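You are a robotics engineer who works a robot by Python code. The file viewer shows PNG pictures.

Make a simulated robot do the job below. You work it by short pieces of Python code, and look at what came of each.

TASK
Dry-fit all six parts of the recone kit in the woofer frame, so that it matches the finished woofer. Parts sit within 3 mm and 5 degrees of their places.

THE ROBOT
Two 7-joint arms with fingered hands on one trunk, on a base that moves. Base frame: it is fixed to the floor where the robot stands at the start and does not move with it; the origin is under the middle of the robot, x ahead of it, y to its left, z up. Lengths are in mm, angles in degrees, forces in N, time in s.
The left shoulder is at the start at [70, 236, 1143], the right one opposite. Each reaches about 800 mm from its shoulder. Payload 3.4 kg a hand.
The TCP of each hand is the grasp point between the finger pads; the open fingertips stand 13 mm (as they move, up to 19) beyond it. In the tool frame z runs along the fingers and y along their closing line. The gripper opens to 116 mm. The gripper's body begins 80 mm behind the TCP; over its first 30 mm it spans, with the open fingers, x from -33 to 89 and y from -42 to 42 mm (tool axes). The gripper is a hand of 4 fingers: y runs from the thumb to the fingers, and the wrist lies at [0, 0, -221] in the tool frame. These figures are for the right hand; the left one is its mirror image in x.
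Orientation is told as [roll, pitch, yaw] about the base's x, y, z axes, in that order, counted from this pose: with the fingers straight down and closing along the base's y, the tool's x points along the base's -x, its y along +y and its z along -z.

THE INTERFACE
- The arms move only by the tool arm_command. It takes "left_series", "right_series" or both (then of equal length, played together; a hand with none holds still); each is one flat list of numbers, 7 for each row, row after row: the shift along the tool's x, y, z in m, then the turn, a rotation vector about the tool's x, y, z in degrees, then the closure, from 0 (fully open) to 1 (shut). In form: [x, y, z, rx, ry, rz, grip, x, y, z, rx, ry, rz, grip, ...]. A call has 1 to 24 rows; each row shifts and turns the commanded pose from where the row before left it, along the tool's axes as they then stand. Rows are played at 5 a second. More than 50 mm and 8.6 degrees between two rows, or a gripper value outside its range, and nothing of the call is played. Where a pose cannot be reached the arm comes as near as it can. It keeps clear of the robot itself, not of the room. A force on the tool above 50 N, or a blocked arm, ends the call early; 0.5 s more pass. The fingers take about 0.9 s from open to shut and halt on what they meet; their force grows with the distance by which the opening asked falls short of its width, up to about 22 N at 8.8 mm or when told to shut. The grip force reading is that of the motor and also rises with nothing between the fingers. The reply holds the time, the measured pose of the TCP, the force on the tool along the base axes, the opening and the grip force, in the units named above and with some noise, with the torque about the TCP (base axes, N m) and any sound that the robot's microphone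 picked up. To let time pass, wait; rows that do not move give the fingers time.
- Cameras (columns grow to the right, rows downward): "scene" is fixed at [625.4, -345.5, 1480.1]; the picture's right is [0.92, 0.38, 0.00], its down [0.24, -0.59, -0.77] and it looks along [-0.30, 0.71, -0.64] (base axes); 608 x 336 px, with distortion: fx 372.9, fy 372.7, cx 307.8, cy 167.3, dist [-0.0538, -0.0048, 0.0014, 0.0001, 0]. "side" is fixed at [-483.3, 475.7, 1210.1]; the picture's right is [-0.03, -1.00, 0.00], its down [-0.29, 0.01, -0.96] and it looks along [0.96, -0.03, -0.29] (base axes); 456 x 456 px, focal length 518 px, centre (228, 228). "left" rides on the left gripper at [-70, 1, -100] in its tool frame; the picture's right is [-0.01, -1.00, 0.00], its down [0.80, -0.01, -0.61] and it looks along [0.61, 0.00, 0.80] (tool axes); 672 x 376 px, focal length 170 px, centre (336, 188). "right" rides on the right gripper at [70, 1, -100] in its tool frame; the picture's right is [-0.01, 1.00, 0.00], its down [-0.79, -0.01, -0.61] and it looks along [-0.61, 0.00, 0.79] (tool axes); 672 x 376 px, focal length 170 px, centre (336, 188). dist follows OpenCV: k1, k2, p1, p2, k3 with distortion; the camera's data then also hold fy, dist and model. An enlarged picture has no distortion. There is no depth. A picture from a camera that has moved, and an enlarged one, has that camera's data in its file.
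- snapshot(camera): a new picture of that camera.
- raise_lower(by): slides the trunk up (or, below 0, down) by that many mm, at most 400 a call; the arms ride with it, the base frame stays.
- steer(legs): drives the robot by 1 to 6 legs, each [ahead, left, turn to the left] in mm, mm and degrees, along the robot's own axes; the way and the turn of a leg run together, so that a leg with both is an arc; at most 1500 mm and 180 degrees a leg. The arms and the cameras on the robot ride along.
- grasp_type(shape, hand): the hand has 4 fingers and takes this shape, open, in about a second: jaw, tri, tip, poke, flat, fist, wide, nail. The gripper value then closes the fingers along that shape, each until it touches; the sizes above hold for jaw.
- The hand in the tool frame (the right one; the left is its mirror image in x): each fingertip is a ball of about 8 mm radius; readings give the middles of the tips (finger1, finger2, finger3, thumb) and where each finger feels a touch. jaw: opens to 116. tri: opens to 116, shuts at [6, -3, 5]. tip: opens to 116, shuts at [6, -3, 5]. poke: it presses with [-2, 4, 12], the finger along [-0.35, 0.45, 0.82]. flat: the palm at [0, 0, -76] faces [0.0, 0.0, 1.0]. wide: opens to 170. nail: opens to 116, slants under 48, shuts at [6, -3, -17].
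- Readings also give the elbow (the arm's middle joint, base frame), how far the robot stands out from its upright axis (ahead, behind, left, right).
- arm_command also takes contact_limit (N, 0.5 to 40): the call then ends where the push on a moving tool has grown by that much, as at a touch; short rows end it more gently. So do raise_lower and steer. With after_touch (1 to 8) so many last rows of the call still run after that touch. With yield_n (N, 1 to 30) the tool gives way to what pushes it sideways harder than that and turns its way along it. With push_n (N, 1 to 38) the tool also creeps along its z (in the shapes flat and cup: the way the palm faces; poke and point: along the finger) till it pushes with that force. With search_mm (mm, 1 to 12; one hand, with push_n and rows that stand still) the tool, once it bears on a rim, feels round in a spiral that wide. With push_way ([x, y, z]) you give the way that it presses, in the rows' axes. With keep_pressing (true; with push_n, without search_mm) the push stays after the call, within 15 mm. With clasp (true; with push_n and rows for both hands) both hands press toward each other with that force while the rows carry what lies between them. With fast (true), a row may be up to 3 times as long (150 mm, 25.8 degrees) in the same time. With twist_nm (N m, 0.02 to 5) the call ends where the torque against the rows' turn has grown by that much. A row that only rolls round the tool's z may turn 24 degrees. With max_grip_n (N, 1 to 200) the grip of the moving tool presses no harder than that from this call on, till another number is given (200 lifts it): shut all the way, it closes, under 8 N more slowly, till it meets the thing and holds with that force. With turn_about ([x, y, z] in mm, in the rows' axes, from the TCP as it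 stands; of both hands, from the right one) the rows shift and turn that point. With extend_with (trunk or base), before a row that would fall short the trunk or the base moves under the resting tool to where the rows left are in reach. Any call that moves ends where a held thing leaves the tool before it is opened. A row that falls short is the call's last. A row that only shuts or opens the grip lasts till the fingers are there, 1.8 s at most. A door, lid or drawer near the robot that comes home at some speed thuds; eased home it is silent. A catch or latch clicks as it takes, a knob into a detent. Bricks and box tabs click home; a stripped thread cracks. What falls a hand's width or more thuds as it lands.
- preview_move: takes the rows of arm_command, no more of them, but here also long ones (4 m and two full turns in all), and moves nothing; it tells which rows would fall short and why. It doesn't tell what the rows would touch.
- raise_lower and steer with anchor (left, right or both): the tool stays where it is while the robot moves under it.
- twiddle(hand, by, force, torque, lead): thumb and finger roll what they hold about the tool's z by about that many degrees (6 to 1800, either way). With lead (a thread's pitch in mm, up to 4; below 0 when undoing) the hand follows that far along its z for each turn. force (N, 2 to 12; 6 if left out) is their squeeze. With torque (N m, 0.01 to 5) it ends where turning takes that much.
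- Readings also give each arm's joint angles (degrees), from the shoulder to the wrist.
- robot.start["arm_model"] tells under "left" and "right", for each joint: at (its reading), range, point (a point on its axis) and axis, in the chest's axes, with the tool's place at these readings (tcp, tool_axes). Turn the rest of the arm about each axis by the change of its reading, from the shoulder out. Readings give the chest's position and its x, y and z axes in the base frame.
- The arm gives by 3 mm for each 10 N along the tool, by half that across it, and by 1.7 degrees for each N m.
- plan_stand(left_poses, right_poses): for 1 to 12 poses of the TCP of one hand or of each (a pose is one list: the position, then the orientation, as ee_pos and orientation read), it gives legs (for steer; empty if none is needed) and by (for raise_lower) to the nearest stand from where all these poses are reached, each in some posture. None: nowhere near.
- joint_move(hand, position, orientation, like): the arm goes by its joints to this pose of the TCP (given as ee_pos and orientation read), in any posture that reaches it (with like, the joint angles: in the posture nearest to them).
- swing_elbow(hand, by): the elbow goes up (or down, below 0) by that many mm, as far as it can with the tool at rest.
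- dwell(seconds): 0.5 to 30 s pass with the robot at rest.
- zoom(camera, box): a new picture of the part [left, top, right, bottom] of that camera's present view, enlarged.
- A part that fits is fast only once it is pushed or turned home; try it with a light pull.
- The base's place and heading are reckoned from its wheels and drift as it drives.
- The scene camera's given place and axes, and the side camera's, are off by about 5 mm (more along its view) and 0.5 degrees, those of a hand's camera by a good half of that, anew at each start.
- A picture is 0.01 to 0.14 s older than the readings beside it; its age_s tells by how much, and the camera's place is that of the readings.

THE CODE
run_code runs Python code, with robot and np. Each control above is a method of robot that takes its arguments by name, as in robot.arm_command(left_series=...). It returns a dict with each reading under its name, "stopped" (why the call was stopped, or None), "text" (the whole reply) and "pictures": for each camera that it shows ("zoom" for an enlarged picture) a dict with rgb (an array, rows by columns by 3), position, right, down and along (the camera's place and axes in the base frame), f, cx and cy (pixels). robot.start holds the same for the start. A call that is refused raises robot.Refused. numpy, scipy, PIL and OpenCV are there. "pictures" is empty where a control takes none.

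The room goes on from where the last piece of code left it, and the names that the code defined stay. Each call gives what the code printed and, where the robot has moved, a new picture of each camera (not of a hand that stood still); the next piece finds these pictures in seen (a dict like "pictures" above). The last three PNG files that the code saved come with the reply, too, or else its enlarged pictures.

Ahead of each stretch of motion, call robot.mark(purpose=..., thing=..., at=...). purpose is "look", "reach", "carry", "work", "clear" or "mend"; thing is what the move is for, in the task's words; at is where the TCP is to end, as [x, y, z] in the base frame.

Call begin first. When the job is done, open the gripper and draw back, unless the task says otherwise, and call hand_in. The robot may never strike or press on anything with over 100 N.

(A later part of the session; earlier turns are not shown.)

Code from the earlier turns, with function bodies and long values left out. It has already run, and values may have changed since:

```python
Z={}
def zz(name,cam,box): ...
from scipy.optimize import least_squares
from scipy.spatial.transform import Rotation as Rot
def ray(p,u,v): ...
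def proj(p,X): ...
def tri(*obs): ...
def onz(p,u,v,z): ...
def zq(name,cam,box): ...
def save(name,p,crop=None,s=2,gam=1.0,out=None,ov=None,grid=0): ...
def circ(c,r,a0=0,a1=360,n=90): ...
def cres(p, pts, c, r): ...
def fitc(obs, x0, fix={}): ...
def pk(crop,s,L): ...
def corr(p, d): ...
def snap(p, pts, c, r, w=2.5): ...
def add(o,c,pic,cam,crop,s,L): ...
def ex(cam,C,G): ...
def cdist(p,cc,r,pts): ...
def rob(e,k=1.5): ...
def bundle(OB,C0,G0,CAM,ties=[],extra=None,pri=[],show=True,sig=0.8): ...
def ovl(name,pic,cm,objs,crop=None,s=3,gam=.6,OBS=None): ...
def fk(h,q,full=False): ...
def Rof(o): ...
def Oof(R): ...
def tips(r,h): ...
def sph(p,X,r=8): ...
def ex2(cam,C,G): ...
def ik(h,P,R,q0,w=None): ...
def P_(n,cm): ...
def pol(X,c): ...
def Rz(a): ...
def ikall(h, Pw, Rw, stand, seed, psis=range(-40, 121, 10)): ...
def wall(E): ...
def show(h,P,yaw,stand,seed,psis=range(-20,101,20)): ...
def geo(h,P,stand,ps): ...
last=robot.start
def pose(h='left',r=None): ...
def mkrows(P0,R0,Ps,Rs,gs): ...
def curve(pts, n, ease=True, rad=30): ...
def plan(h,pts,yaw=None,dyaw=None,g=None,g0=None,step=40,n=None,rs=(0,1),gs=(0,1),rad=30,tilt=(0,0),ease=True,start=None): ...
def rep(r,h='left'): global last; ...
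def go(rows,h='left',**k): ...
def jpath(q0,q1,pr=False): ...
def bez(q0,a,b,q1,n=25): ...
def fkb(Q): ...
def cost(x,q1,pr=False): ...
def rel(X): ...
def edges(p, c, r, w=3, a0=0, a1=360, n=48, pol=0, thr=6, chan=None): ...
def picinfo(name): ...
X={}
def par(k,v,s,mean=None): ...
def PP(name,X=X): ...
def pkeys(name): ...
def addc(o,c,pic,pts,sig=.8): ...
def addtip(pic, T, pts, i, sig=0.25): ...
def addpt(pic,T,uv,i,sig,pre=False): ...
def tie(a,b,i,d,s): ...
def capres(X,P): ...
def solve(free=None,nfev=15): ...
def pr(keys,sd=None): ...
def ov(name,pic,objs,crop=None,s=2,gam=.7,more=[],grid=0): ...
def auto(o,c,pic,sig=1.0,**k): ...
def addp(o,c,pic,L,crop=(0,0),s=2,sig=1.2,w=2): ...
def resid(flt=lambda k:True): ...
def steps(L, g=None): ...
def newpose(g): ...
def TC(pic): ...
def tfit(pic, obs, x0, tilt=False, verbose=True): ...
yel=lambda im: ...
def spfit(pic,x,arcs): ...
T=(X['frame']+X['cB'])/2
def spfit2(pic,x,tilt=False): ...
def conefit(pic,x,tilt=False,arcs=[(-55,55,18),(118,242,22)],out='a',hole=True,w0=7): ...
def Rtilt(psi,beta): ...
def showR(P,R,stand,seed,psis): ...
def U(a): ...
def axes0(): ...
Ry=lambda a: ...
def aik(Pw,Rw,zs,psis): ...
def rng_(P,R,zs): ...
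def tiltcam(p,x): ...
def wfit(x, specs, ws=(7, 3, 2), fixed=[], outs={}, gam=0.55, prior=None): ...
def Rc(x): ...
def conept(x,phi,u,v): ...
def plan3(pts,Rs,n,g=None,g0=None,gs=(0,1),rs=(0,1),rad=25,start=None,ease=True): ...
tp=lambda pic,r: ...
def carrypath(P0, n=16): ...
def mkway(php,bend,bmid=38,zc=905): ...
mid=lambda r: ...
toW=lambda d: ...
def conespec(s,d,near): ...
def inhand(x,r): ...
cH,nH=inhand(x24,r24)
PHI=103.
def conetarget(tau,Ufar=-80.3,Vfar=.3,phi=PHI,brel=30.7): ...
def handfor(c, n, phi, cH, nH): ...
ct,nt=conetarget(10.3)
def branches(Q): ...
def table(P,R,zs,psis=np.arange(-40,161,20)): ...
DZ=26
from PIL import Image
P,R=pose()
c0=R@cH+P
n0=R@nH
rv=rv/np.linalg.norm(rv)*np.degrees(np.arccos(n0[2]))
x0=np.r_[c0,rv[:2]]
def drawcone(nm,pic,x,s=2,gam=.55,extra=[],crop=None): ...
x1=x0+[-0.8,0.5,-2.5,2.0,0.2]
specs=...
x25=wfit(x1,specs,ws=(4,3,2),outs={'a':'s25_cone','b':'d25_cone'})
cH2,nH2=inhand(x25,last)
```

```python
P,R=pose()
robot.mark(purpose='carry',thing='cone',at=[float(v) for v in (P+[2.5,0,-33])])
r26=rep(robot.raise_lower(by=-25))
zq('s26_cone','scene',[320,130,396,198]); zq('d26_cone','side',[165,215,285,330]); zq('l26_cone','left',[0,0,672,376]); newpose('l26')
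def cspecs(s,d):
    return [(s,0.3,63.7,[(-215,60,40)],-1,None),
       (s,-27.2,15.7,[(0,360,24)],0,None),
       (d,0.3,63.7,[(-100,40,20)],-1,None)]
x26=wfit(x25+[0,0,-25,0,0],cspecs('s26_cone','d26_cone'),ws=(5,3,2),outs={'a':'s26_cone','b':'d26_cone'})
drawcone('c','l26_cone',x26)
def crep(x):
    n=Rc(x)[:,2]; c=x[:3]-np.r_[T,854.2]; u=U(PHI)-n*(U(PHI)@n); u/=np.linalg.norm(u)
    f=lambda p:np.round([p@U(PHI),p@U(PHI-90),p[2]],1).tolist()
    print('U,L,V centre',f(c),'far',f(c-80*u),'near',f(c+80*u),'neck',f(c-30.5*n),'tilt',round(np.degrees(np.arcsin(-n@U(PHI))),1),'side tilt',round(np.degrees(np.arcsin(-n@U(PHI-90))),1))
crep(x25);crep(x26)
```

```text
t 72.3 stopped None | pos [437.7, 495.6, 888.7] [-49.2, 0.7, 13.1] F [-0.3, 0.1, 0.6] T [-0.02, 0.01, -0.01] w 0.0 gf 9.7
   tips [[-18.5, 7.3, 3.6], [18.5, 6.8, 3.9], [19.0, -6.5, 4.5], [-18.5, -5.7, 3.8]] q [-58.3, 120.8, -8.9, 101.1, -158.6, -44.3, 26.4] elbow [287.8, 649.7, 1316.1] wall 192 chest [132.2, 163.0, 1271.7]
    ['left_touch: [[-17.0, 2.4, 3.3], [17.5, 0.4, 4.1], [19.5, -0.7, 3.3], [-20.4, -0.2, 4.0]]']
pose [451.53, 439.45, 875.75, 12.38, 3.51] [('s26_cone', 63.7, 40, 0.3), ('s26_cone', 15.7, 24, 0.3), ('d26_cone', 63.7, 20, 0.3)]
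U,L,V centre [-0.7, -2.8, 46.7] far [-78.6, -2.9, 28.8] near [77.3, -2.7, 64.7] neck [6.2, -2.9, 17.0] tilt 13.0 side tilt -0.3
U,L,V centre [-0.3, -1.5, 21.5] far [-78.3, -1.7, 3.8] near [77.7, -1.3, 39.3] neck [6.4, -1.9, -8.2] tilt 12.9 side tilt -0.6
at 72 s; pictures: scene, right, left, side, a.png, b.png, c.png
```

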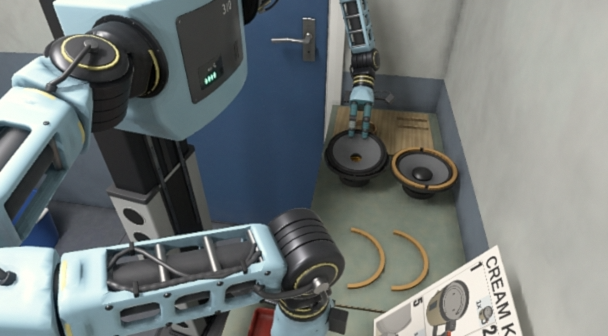

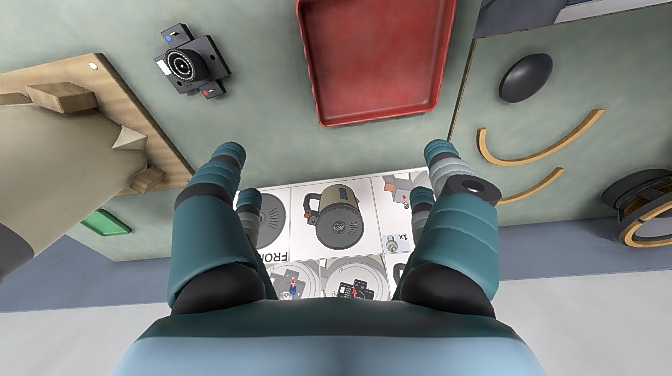

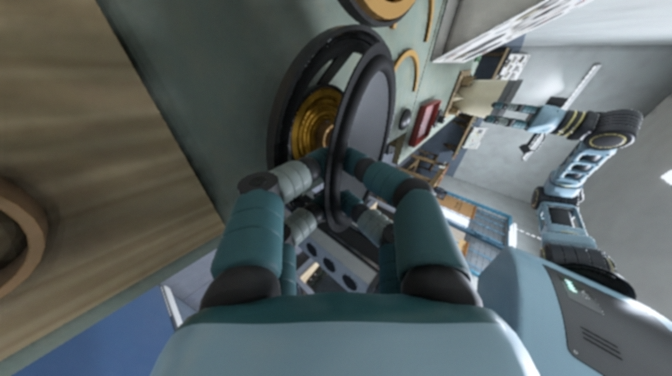

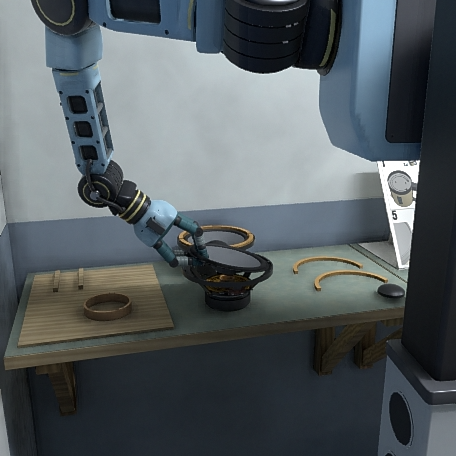

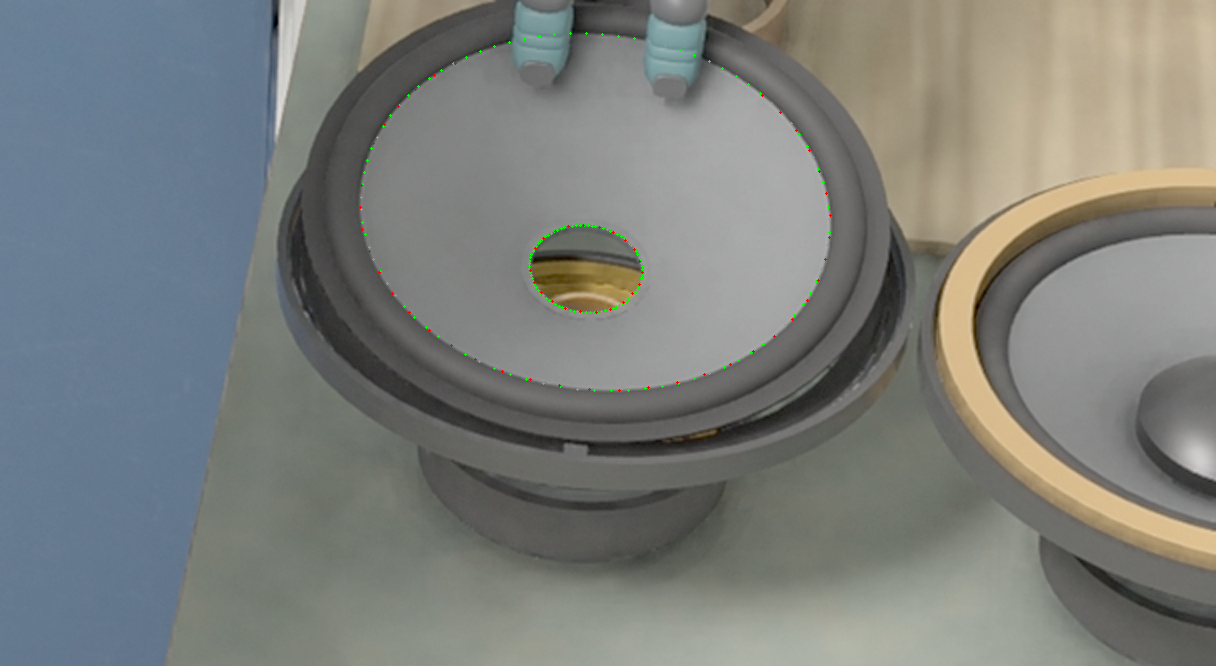

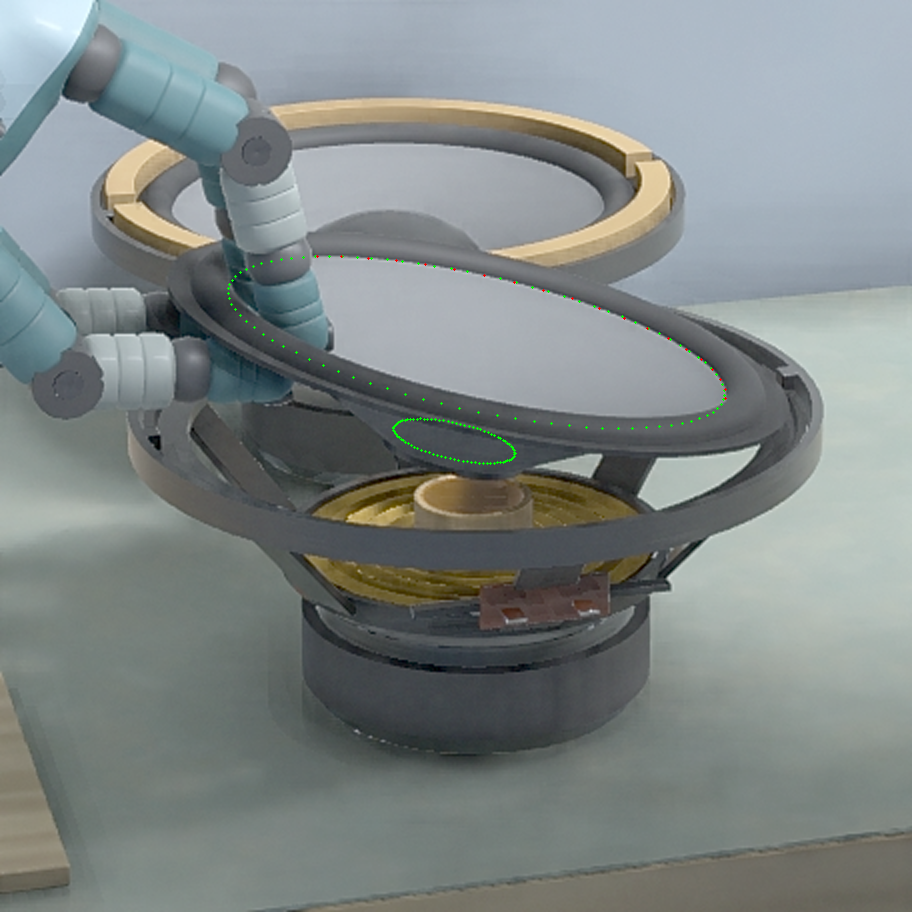

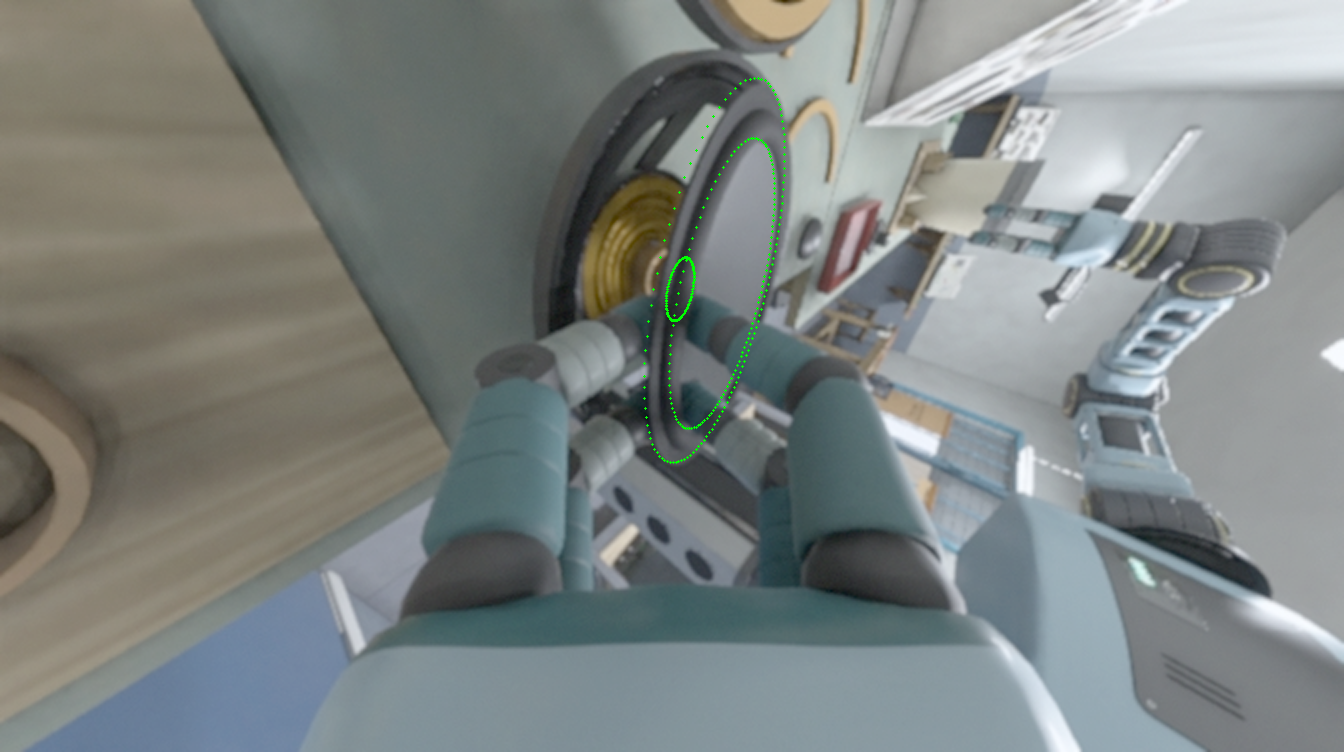

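```python
for k,v in X.items():
    if not (isinstance(k,str) and k.startswith('l') and k[1:].isdigit()): print(k,np.round(v,2))
print(list(Z.keys()))
zq('d26_neck','side',[205,258,250,303]); save('a',Z['d26_neck'],None,2,.5)
zq('l26_neck','left',[270,90,390,200]); save('b',Z['l26_neck'],None,2,.5)
```

```text
scene [ 0.84  1.95  4.51 -0.17  0.62  0.2 ]
side [ 2.26 -1.47  2.99  0.19 -0.09  0.17]
left [-1.67 -1.94  0.19  0.09  0.18  0.11]
D [-1.68 -3.68 -0.01]
rtip [7.46]
frame [453.08 439.92]
spider [558.71 775.76]
coil [587.4  648.78]
cone [414.72 665.68]
cap [472.9  110.62]
fin [629.73 459.52]
g1 [515.74 169.67]
g2 [607.41 200.05]
('frame', 'rim') [858.76  87.71]
('frame', 'rimlow') [849.83  87.67]
('frame', 'gap') [809.41  14.34]
('frame', 'pole') [808.89  11.29]
('frame', 'plate') [809.42  35.85]
('frame', 'splip') [821.84  49.85]
('frame', 'magbot') [781.93  43.35]
('spider', 'out') [799.51  45.39]
('spider', 'low') [796.54  45.38]
('spider', 'hole') [799.59  15.67]
('coil', 'top') [823.56  15.01]
('coil', 'collar') [801.97  15.02]
('coil', 'bot') [786.94  13.64]
('cone', 'out') [819.91  79.98]
('cone', 'in') [820.65  63.31]
('cone', 'hole') [792.85  15.69]
('cone', 'ring') [786.83  44.47]
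('cap', 'top') [788.31  26.96]
('cap', 'bot') [782.04  26.94]
('fin', 'gout') [862.8   83.14]
('fin', 'gin') [862.8   74.73]
('fin', 'ginlow') [856.23  74.68]
('fin', 'in') [854.57  63.44]
('fin', 'captop') [840.06  27.27]
('fin', 'capbot') [832.52  26.97]
('fin', 'rimlow') [849.88  87.58]
('fin', 'magbot') [781.94  42.11]
('g1', 'out') [789.27  83.12]
('g1', 'in') [789.26  74.75]
('g1', 'outlow') [781.97  83.12]
('g2', 'out') [789.26  83.11]
('g2', 'in') [789.26  74.71]
('g2', 'outlow') [782.08  83.12]
cA [454.95 440.19]
('cA', 'collar') [836.94  15.01]
('cA', 'top') [858.67  14.99]
('cA', 'bot') [822.07  13.75]
cB [452.82 440.33]
('cB', 'top') [833.16  15.05]
sp2 [548.44 786.32]
('sp2', 'out') [799.65  45.4 ]
('sp2', 'hole') [799.65  15.7 ]
sp3 [454.04 439.1 ]
('sp3', 'out') [841.09  45.41]
('sp3', 'hole') [841.18  15.53]
('sp3', 'low') [838.06  45.4 ]
['s1', 's2', 'd1', 's_frame', 's_fin', 's_back', 'd_frame', 'd_back', 'd_gask', 'r_all', 'r_g', 'r_f', 's_cone', 'd_cone', 'd_sp', 'd_coil', 's_cap', 'd_lh1', 'd_lh2', 's_rh', 's_g', 's_gap', 's_lug', 'l0_frame', 'l0_gap', 'l0_cone', 'l0_sp', 'l0_fin', 'l0_cap', 's0_hand', 'l0_tipA', 'l0_tipB', 'l1_coil', 'l1_sp', 'l1_frame', 'l1_fin', 'l1_cone', 's1_hand', 'd1_hand', 'l2_coil', 'd2_coil', 's2_coil', 'l2_sp', 'l2_fin', 'l3_coil', 'd3_coil', 'l4_coil', 'l4_frame', 'd4_coil', 's4_coil', 'd5_coil', 's5_coil', 'l5_coil', 's6_coil', 'd6_coil', 's7_coil', 'l8_sp', 'd8_sp', 's8_sp', 's8_coil', 'd8_coil', 'l9_sp', 'd9_sp', 'l10_sp', 'l10_hole', 'l10_frame', 'd10_sp', 's10_sp', 'd10_b', 's10_b', 'l10_b', 'l11_sp', 'd11_sp', 'l12_sp', 'd12_sp', 'l13_sp', 'l13_b', 'l14_sp', 'l14_hole', 'l14_frame', 'd14_sp', 's14_sp', 'l15_sp', 'd15_sp', 's15_sp', 'l16_sp', 'd16_sp', 's16_sp', 'l17_frame', 'l18_cone', 'd18_cone', 's18_cone', 'l18_b',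 'd18_b', 'l19_cone', 'd19_cone', 'l20_cone', 'd20_cone', 'd21_cone', 's21_cone', 'l21_cone', 'd22_cone', 's22_cone', 'l22_cone', 'd23_cone', 's23_cone', 'l23_cone', 'd24_cone', 's24_cone', 'l24_cone', 'd25_cone', 's25_cone', 'l25_cone', 's26_cone', 'd26_cone', 'l26_cone']
at 72 s; pictures: a.png, b.png
```

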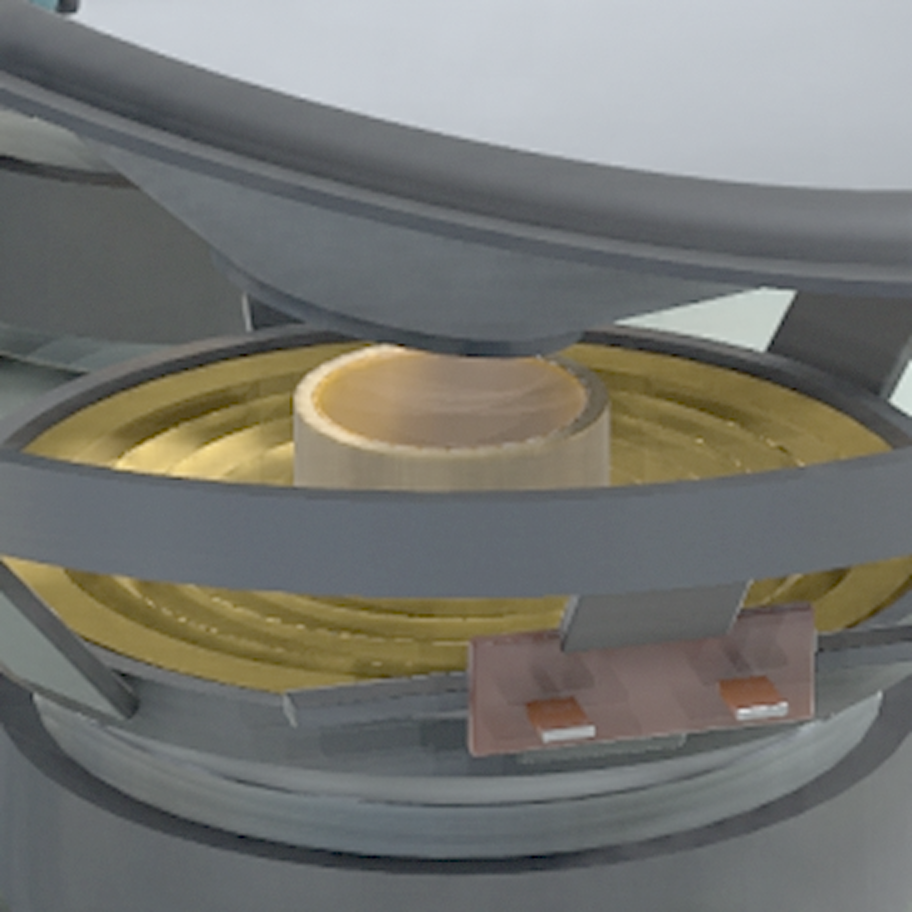

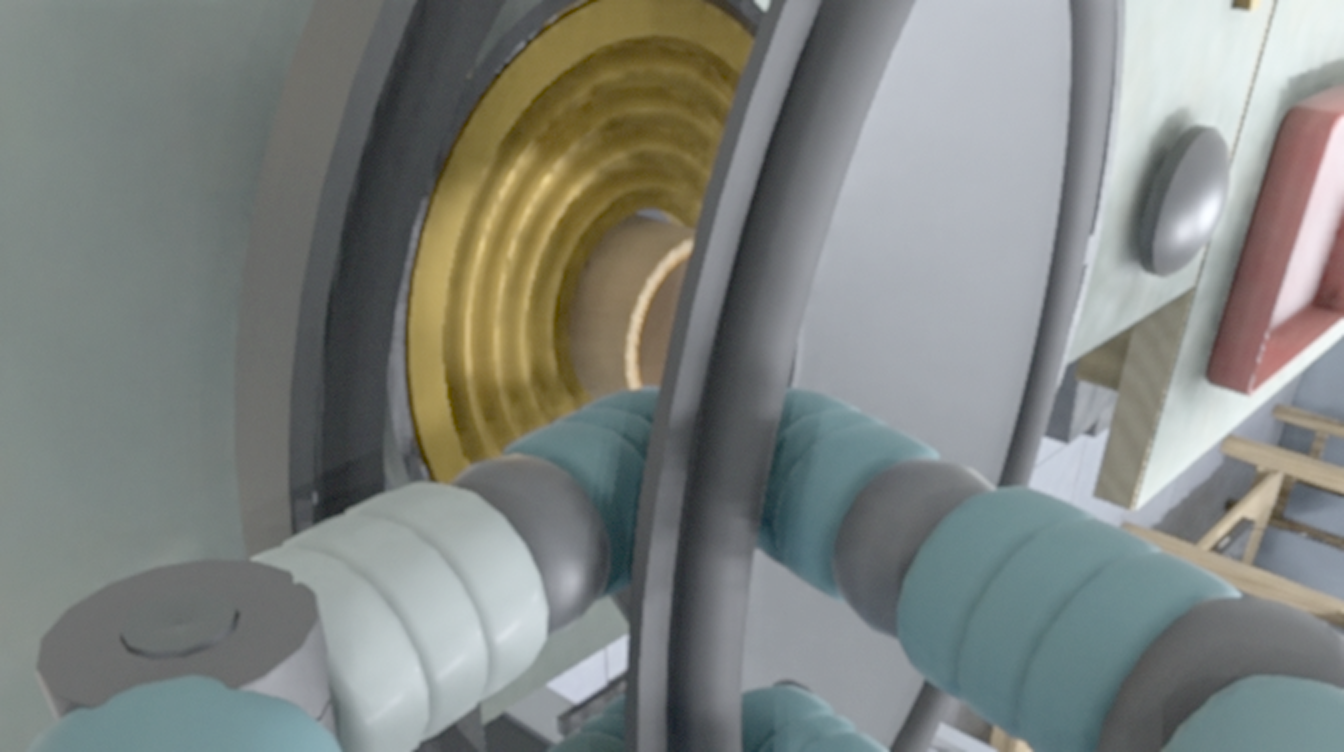

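```python
def W(u,l,v): return U(PHI)*u+U(PHI-90)*l+np.array([0,0,v])
def ULV(p):
    c=np.array(p,float)-np.r_[T,854.2]; return np.stack([c@U(PHI),c@U(PHI-90),c[...,2]],-1)
print(ULV(tips(last,'left')))
d=[W(-0.7,1.2,-1.2),W(-0.2,0.3,-2.0),W(0,0,-2.2),W(0,0,-2.2),W(0,0,-1.9)]
rows=steps([list(v) for v in d],g=1.0)
print(robot.preview_move(left_series=rows)['text'][:400])
r27=go(rows,contact_limit=3)
print(ULV(tips(last,'left')))
zq('s27_cone','scene',[320,134,396,202]); zq('d27_cone','side',[165,215,285,330]); zq('d27_neck','side',[205,258,250,303]); zq('l27_neck','left',[270,90,390,200]); newpose('l27')
x27=wfit(x26+np.r_[W(-1.2,1.5,-6.5),-2.2,-.5],cspecs('s27_cone','d27_cone'),ws=(5,3,2),outs={'a':'s27_cone','b':'d27_cone'})
crep(x27); save('c',Z['l27_neck'],None,2,.5)
```

```text
[[ 59.56  16.02  26.4 ]
 [ 58.94 -20.98  27.03]
 [ 49.8  -21.34  36.71]
 [ 50.92  16.15  36.11]]
every row is in reach
left fingertips at the last pose, as now bent (base frame): [[457.0, 500.0, 871.0], [420.0, 492.0, 871.0], [422.0, 484.0, 881.0], [459.0, 492.0, 880.0]]
t 73.7 stopped None | pos [438.9, 495.8, 878.5] [-49.2, 0.7, 13.1] F [0.0, -0.6, -0.3] T [-0.03, -0.02, -0.02] w 0.0 gf 9.9
   tips [[-18.5, 7.3, 3.6], [18.5, 6.8, 3.9], [19.0, -6.5, 4.5], [-18.5, -5.7, 3.8]] q [-62.5, 125.2, -9.1, 99.6, -150.4, -46.2, 20.5] elbow [310.8, 641.9, 1314.6] wall 205 chest [132.3, 162.6, 1268.4]
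    ['left_touch: [[-17.6, 2.3, 4.5], [18.1, 1.4, 3.8], [20.4, 0.6, 4.4], [-19.9, 0.7, 3.3]]', "left joints allow a turn about the tool's z of: [200.0, -160.0]"]
[[ 59.49  17.23  16.2 ]
 [ 58.87 -19.76  16.83]
 [ 49.72 -20.13  26.51]
 [ 50.84  17.36  25.91]]
pose [452.32, 439.21, 868.43, 10.03, 2.95] [('s27_cone', 63.7, 40, 0.3), ('s27_cone', 15.7, 24, 0.3), ('d27_cone', 63.7, 20, 0.3)]
U,L,V centre [-0.7, -0.8, 14.2] far [-79.4, -1.0, -0.3] near [77.9, -0.7, 28.7] neck [4.8, -1.1, -15.8] tilt 10.4 side tilt -0.6
at 74 s; pictures: scene, left, side, a.png, b.png, c.png
```

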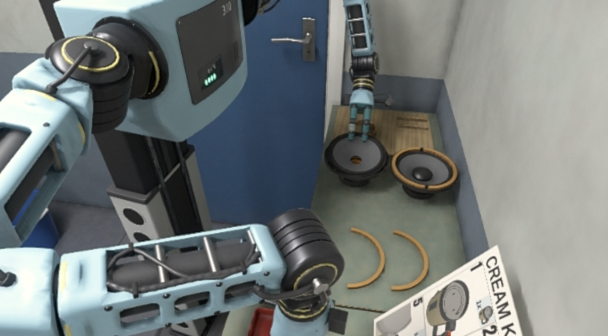

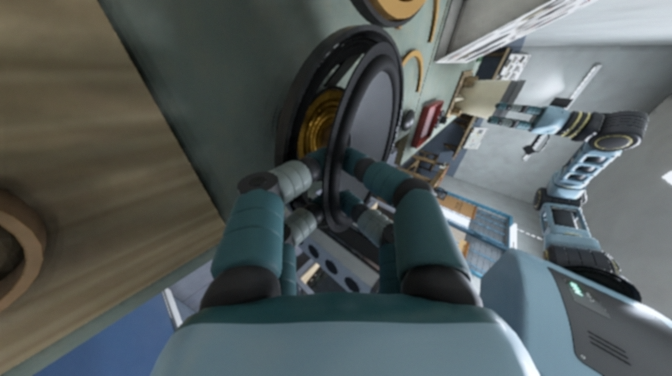

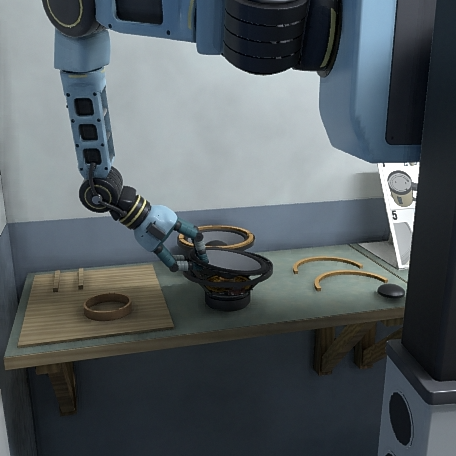

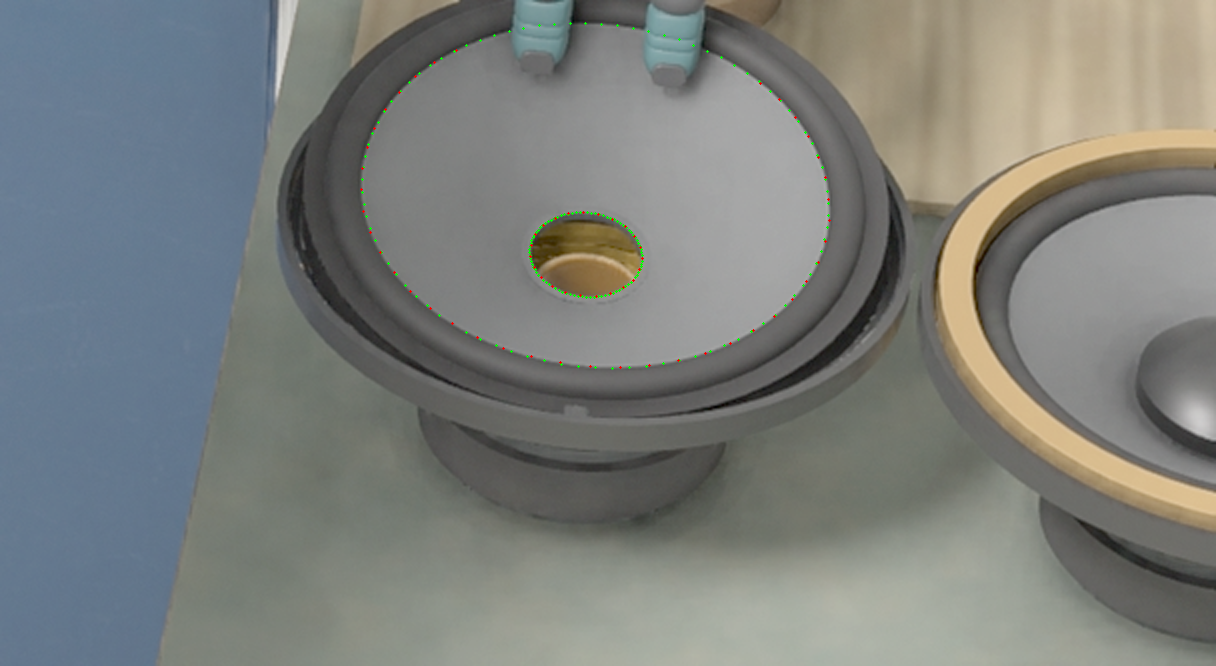

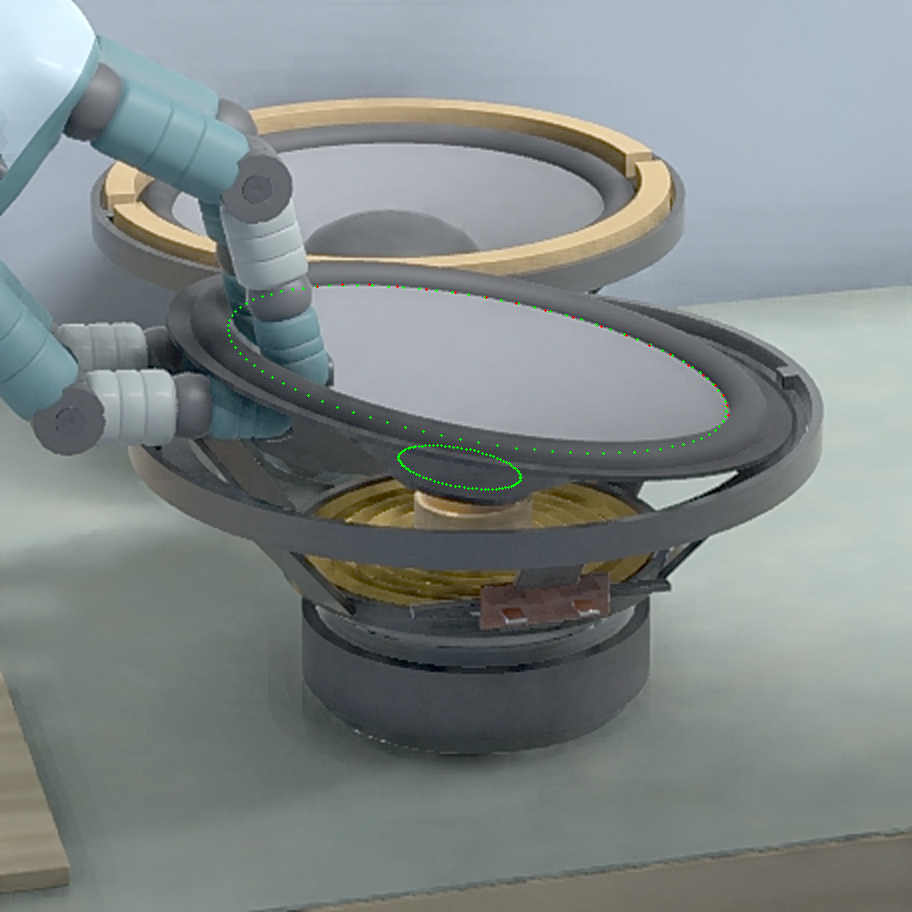

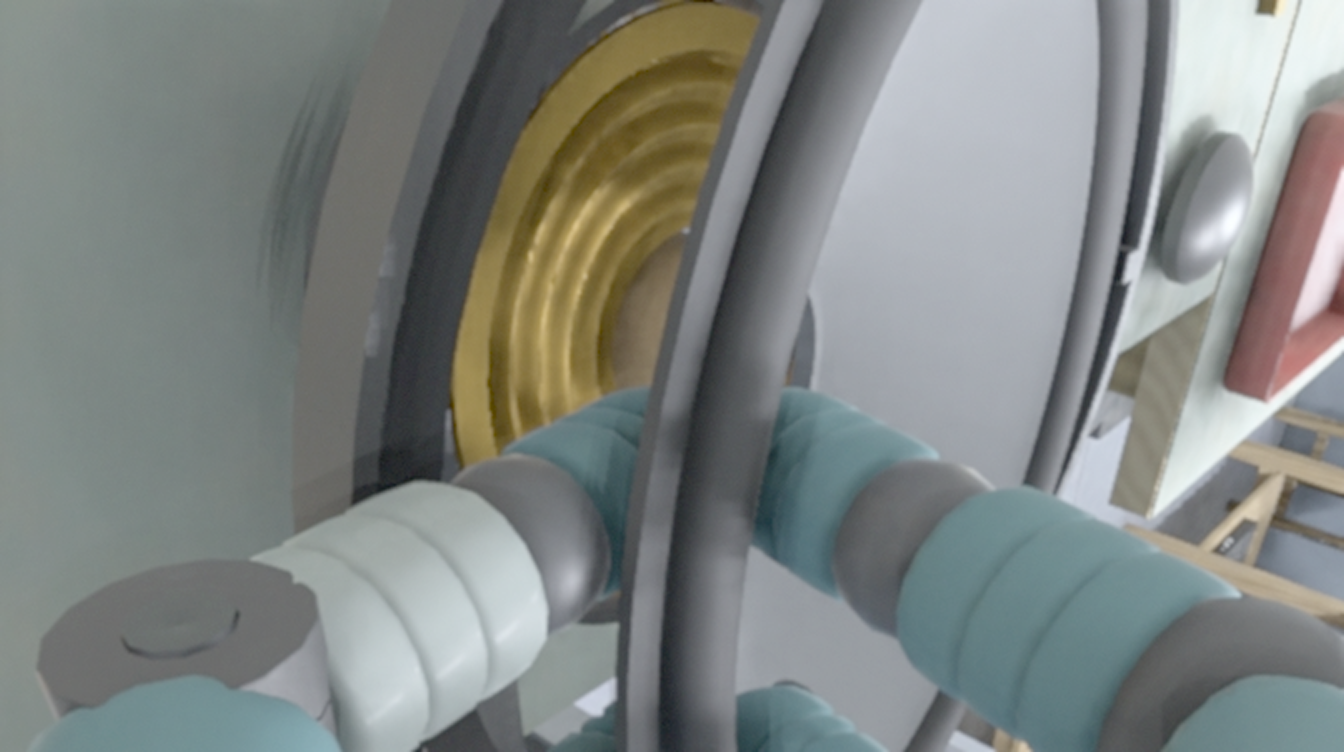

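```python
p=PP('s27_cone')
pts=edges(p,np.r_[X['cB'],833.16],15.05,w=3,a0=65,a1=160,n=20,pol=-1,thr=4)
s=least_squares(lambda x:cdist(p,np.r_[x,833.16],15.05,pts),X['cB']); print('coil now',s.x,ULV(np.r_[s.x,833.2]),len(pts),np.std(s.fun))
P0,R0=pose(); tl=np.array(last['left_fingertips']); b0=tl[:2].mean(0); B0=P0+R0@b0; print(ULV(B0),b0)
def slant(w): return np.interp(w,[0,44,80],[43,27,9])
def tcp_for(B,beta,w,bt=None):
    R=Rot.from_rotvec(R0[:,0]*np.radians(SG*(beta-41))).as_matrix()@R0
    bt=np.array([0,w/2+8,5.]) if bt is None else bt
    return B-R@bt,R
SG=1
if tcp_for(B0,60,0)[1][2,2]>R0[2,2]: SG=-1
Bs=[];
ws=[0,0,4,8,12,16,20,24,28]+[28]*10
betas=[41,41,41.5,42.5,44,46,48.5,51.5,55,58.5,62,65,67.5,69,70,70,70,70,70]
E=np.array([75.3,26.8]); 
def Bof(al):
    if al<9: return np.array([58.0,16.3])
    a=np.radians(al); f=lambda a:E+7.7*np.array([np.sin(a),-np.cos(a)])-17.3*np.array([np.cos(a),np.sin(a)])
    return f(a)+(np.array([58.0,16.3])-f(np.radians(9)))*max(0,1-(al-9)/20)
Ps=[];RR=[];gs=[]
u0=ULV(B0)
for i,(w,b) in enumerate(zip(ws,betas)):
    al=b-slant(w); uv=Bof(al); l=u0[1]+0.9
    if i==0: uv=np.array([u0[0]-.7,u0[2]]); l=u0[1]+.5
    if i==1: uv=np.array([u0[0]-1.3,u0[2]])
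    if i>=12:
        f=[.06,.18,.36,.58,.78,.93,1][i-12]; uv=uv*(1-f)+np.array([83.5,13.3])*f
    B=np.r_[T,854.2]+W(uv[0],l,uv[1])
    Pn,Rn=tcp_for(B,b,w,b0 if w==0 else np.array([0,w/2+8,5.]) if w>4 else np.array([0,9.8,4.6]))
    Ps.append(Pn);RR.append(Rn);gs.append(1-w/116); print(i,w,b,round(al,1),uv,ULV(Pn))
rows=mkrows(P0,R0,Ps,RR,gs)
print(robot.preview_move(left_series=rows)['text'][:700])
```

```text
coil now [452.84 440.6 ] [  0.49   0.   -21.  ] 20 0.14544703497158576
[59.18 -1.27 16.51] [0.   7.05 3.75]
0 0 41 -2.0 [58.48 16.51] [56.71 -0.67 24.3 ]
1 0 41 -2.0 [57.88 16.51] [56.11 -0.27 24.3 ]
2 4 41.5 -0.0 [58.  16.3] [54.99 -0.23 26.7 ]
3 8 42.5 2.4 [58.  16.3] [53.62 -0.21 28.54]
4 12 44 5.4 [58.  16.3] [51.92 -0.19 29.86]
5 16 46 8.8 [58.  16.3] [50.02 -0.17 31.04]
6 20 48.5 12.8 [58.98 15.31] [48.87 -0.16 31.02]
7 24 51.5 17.2 [60.22 14.21] [47.74 -0.15 30.62]
8 28 55 22.2 [61.7  13.07] [46.61 -0.14 29.84]
9 28 58.5 25.7 [62.81 12.33] [46.72 -0.15 28.15]
10 28 62 29.2 [63.95 11.64] [46.92 -0.16 26.44]
11 28 65 32.2 [64.76 11.07] [46.98 -0.17 24.96]
12 28 67.5 34.7 [66.54 10.78] [48.17 -0.18 23.89]
13 28 69 36.2 [69.05 10.9 ] [50.35 -0.18 23.52]
14 28 70 37.2 [72.41 11.32] [53.49 -0.18 23.61]
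15 28 70 37.2 [76.22 12.  ] [57.3  -0.18 24.29]
16 28 70 37.2 [79.69 12.62] [60.77 -0.18 24.91]
17 28 70 37.2 [82.29 13.08] [63.37 -0.18 25.37]
18 28 70 37.2 [83.5 13.3] [64.58 -0.18 25.59]
every row is in reach
left fingertips at the last pose, as now bent (base frame): [[455.0, 511.0, 874.0], [418.0, 503.0, 874.0], [421.0, 491.0, 878.0], [458.0, 499.0, 878.0]]
at 74 s; pictures: scene, side
```

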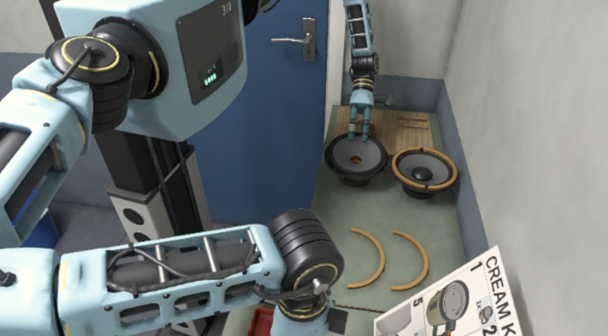

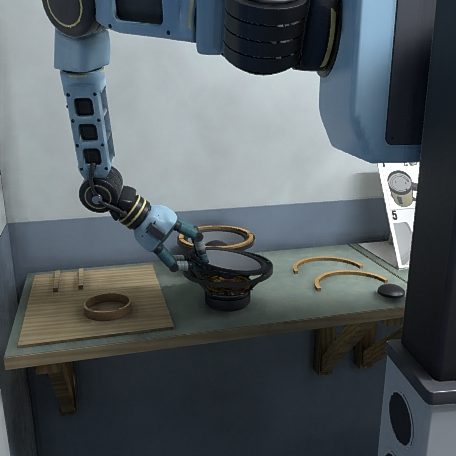

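```python
Ps2=[p+W(0,0.3,0) for p in Ps]
rows=mkrows(P0,R0,Ps2,RR,gs)
robot.mark(purpose='carry',thing='cone',at=[float(v) for v in Ps2[-1]])
r28=go(rows,contact_limit=6)
print(ULV(tips(last,'left')))
def conelook(n,x0):
    zq(f's{n}_cone','scene',[320,134,396,202]); zq(f'd{n}_cone','side',[165,215,285,330]); zq(f'l{n}_neck','left',[240,70,430,240]); newpose(f'l{n}')
    x=wfit(x0,cspecs(f's{n}_cone',f'd{n}_cone'),ws=(7,4,2),outs={'a':f's{n}_cone','b':f'd{n}_cone'})
    crep(x); save('c',Z[f'l{n}_neck'],None,2,.5); return x
x28=conelook(28,x27+np.r_[W(0.5,1,-4),-4.5,-1.1])
```

```text
t 78.0 stopped None | pos [438.2, 502.0, 880.0] [-20.0, 0.6, 13.3] F [-0.5, 0.8, 1.1] T [0.02, -0.01, -0.02] w 27.5 gf 0.1
   tips [[-19.9, 22.1, 5.1], [18.6, 20.9, 5.4], [18.6, -22.0, 5.0], [-17.5, -22.3, 5.2]] q [-51.3, 146.3, -14.6, 117.9, -144.2, -16.5, 28.2] elbow [357.6, 577.3, 1387.8] wall 278 chest [132.6, 162.1, 1268.4]
    ["left joints allow a turn about the tool's z of: [210.0, -140.0]"]
[[ 82.73  19.21  13.24]
 [ 81.3  -19.28  13.77]
 [ 41.13 -18.91  28.82]
 [ 40.97  17.19  28.36]]
pose [452.99, 438.43, 864.72, 7.28, 1.48] [('s28_cone', 63.7, 40, 0.4), ('s28_cone', 15.7, 24, 0.3), ('d28_cone', 63.7, 19, 0.5)]
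U,L,V centre [-1.7, -0.3, 10.5] far [-81.0, -0.3, 0.2] near [77.7, -0.4, 20.9] neck [2.3, -0.2, -19.7] tilt 7.4 side tilt 0.2
at 78 s; pictures: scene, left, side, a.png, b.png, c.png
```

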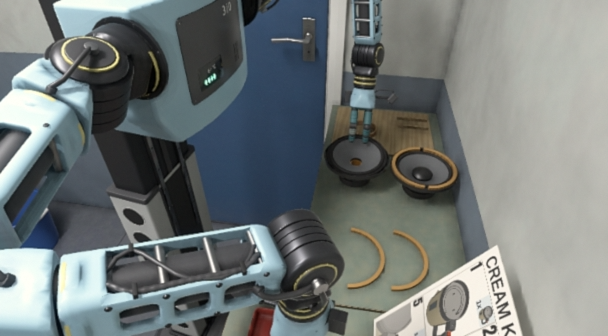

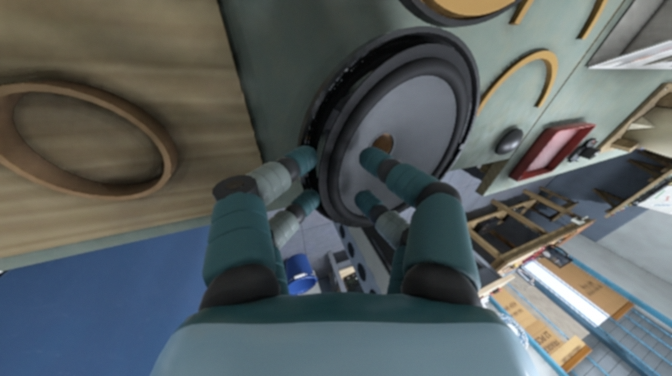

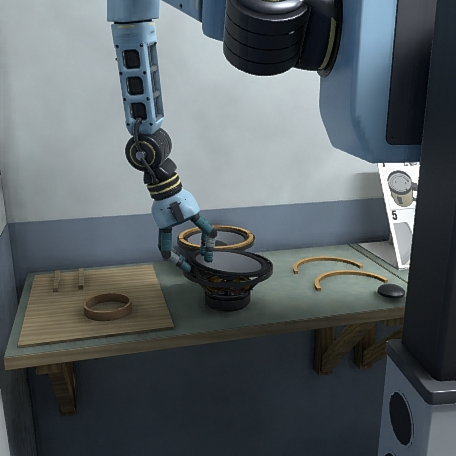

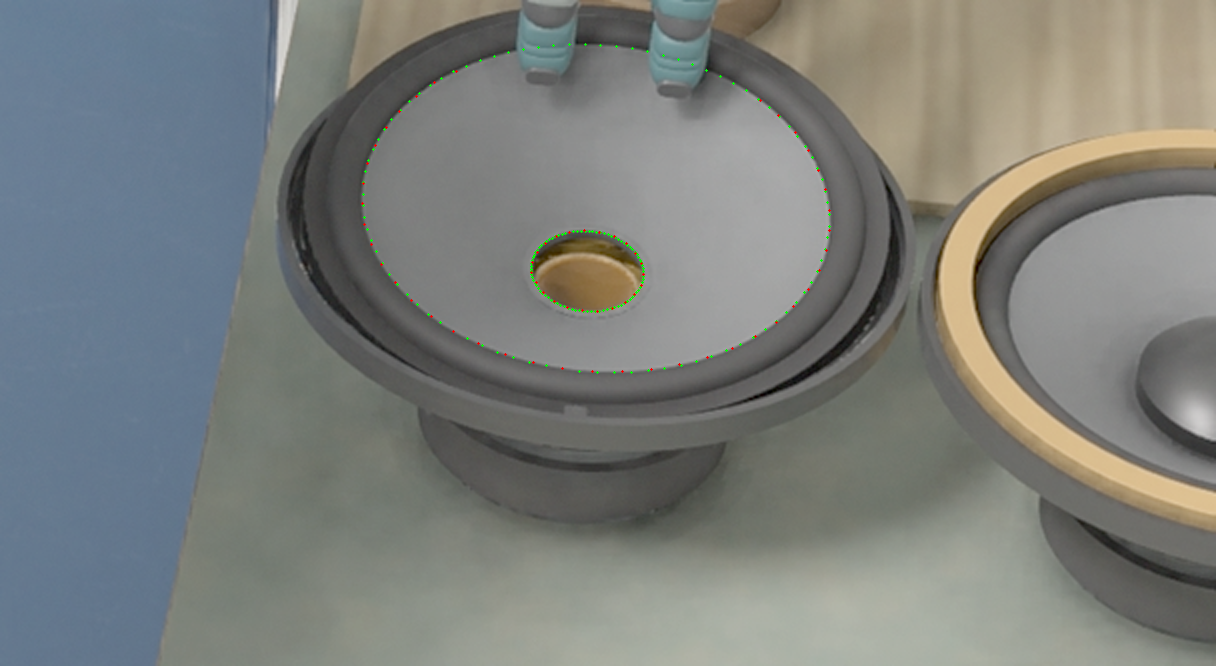

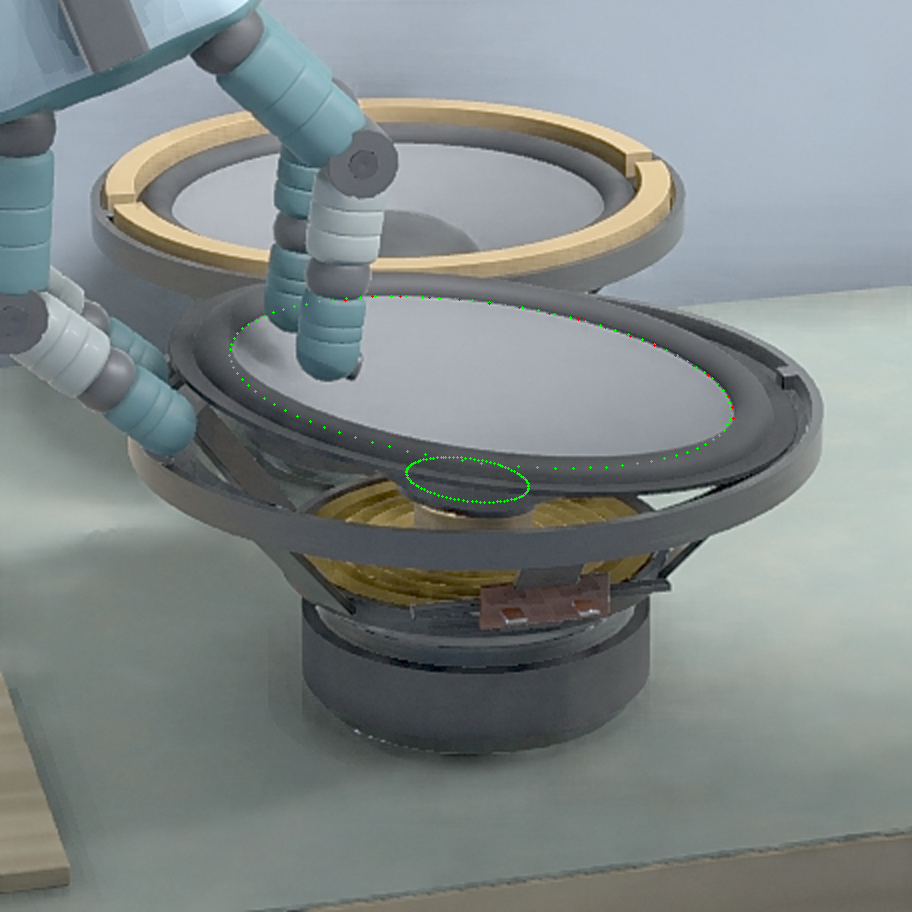

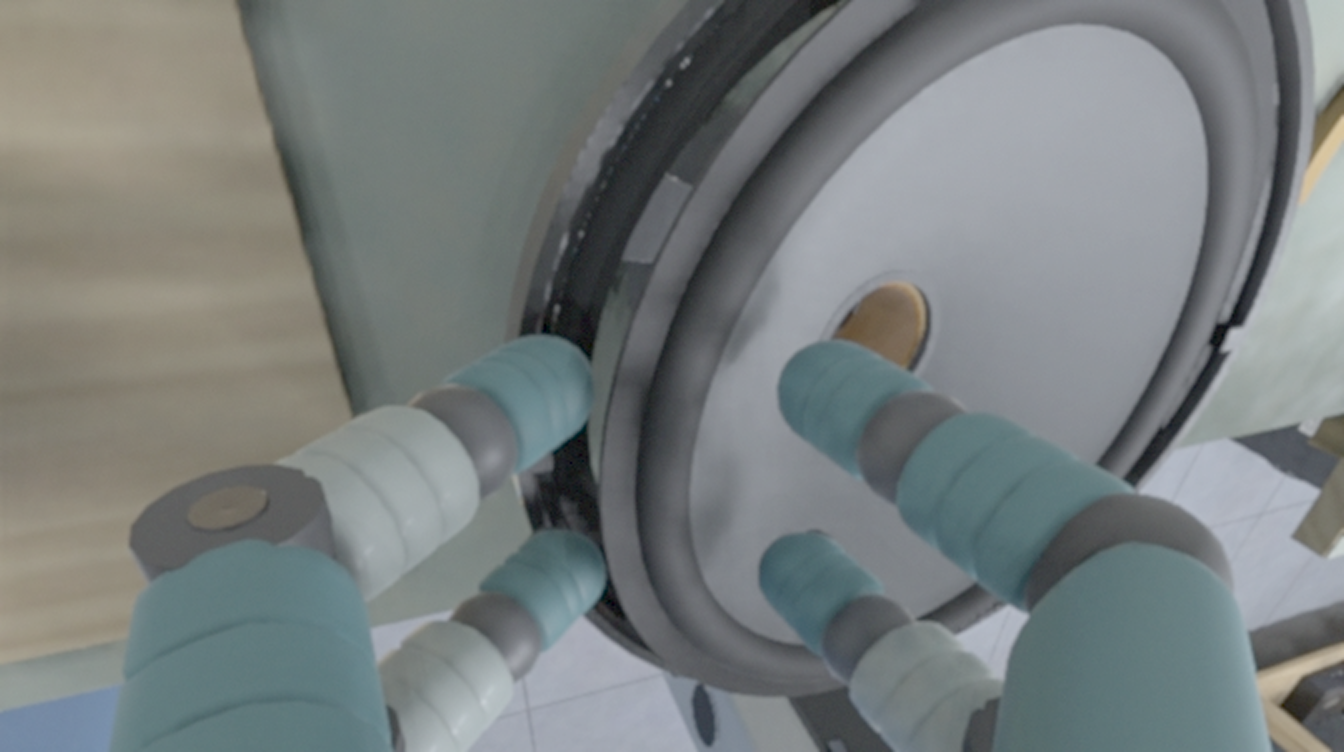

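```python
zq('d28_neck','side',[210,262,244,296]); zq('s28_neck','scene',[343,152,371,172]); zq('d28_edge','side',[175,245,215,285])
save('a',Z['d28_neck'],None,2,.5); save('b',Z['s28_neck'],None,2,.6); save('c',Z['d28_edge'],None,2,.5)
p=PP('s28_cone')
pts=edges(p,np.r_[X['cB'],833.16],15.05,w=3,a0=55,a1=170,n=20,pol=-1,thr=4)
s=least_squares(lambda x:cdist(p,np.r_[x,833.16],15.05,pts),X['cB']); print('coil now',s.x,ULV(np.r_[s.x,833.2]),len(pts),np.std(s.fun))
print(last['text'])
```

```text
coil now [452.71 440.8 ] [  0.71  -0.09 -21.  ] 20 0.09835602733004323
time: 78.0
left_ee_pos: [438.2, 502.0, 880.0]
left_orientation: [-20.0, 0.6, 13.3]
left_wrist_force: [-0.5, 0.8, 1.1]
left_wrist_torque: [0.02, -0.01, -0.02]
left_width: 27.5
left_grasp_force: 0.1
left_shape: jaw
left_fingertips: [[-19.9, 22.1, 5.1], [18.6, 20.9, 5.4], [18.6, -22.0, 5.0], [-17.5, -22.3, 5.2]]
left_joint angles: [-51.3, 146.3, -14.6, 117.9, -144.2, -16.5, 28.2]
left_elbow: [357.6, 577.3, 1387.8]
right_ee_pos: [535.0, -134.5, 954.1]
right_orientation: [0.1, -0.3, 4.8]
right_wrist_force: [-0.2, 0.9, 0.1]
right_wrist_torque: [0.01, -0.03, 0.04]
right_width: 116.0
right_grasp_force: 0.1
right_shape: jaw
right_fingertips: [[19.5, 65.8, 5.5], [-19.2, 65.7, 4.6], [-19.6, -66.5, 5.0], [19.2, -66.6, 4.9]]
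right_joint angles: [63.1, 81.5, -79.2, 121.3, 78.2, -78.3, -49.4]
right_elbow: [303.0, -325.6, 1242.4]
left joints allow a turn about the tool's z of: [210.0, -140.0]
trunk travel left (down, up): [-775.0, 165.0]
robot x, y, heading: [132.1, 164.1, 4.8]
stands out: [429.0, 263.0, 460.0, 569.0]
chest position: [132.6, 162.1, 1268.4]
chest axes: [[0.9965, 0.0835, -0.0021], [-0.0835, 0.9965, 0.0002], [0.0021, -0.0001, 1.0]]
at 78 s; pictures: a.png, b.png, c.png
```

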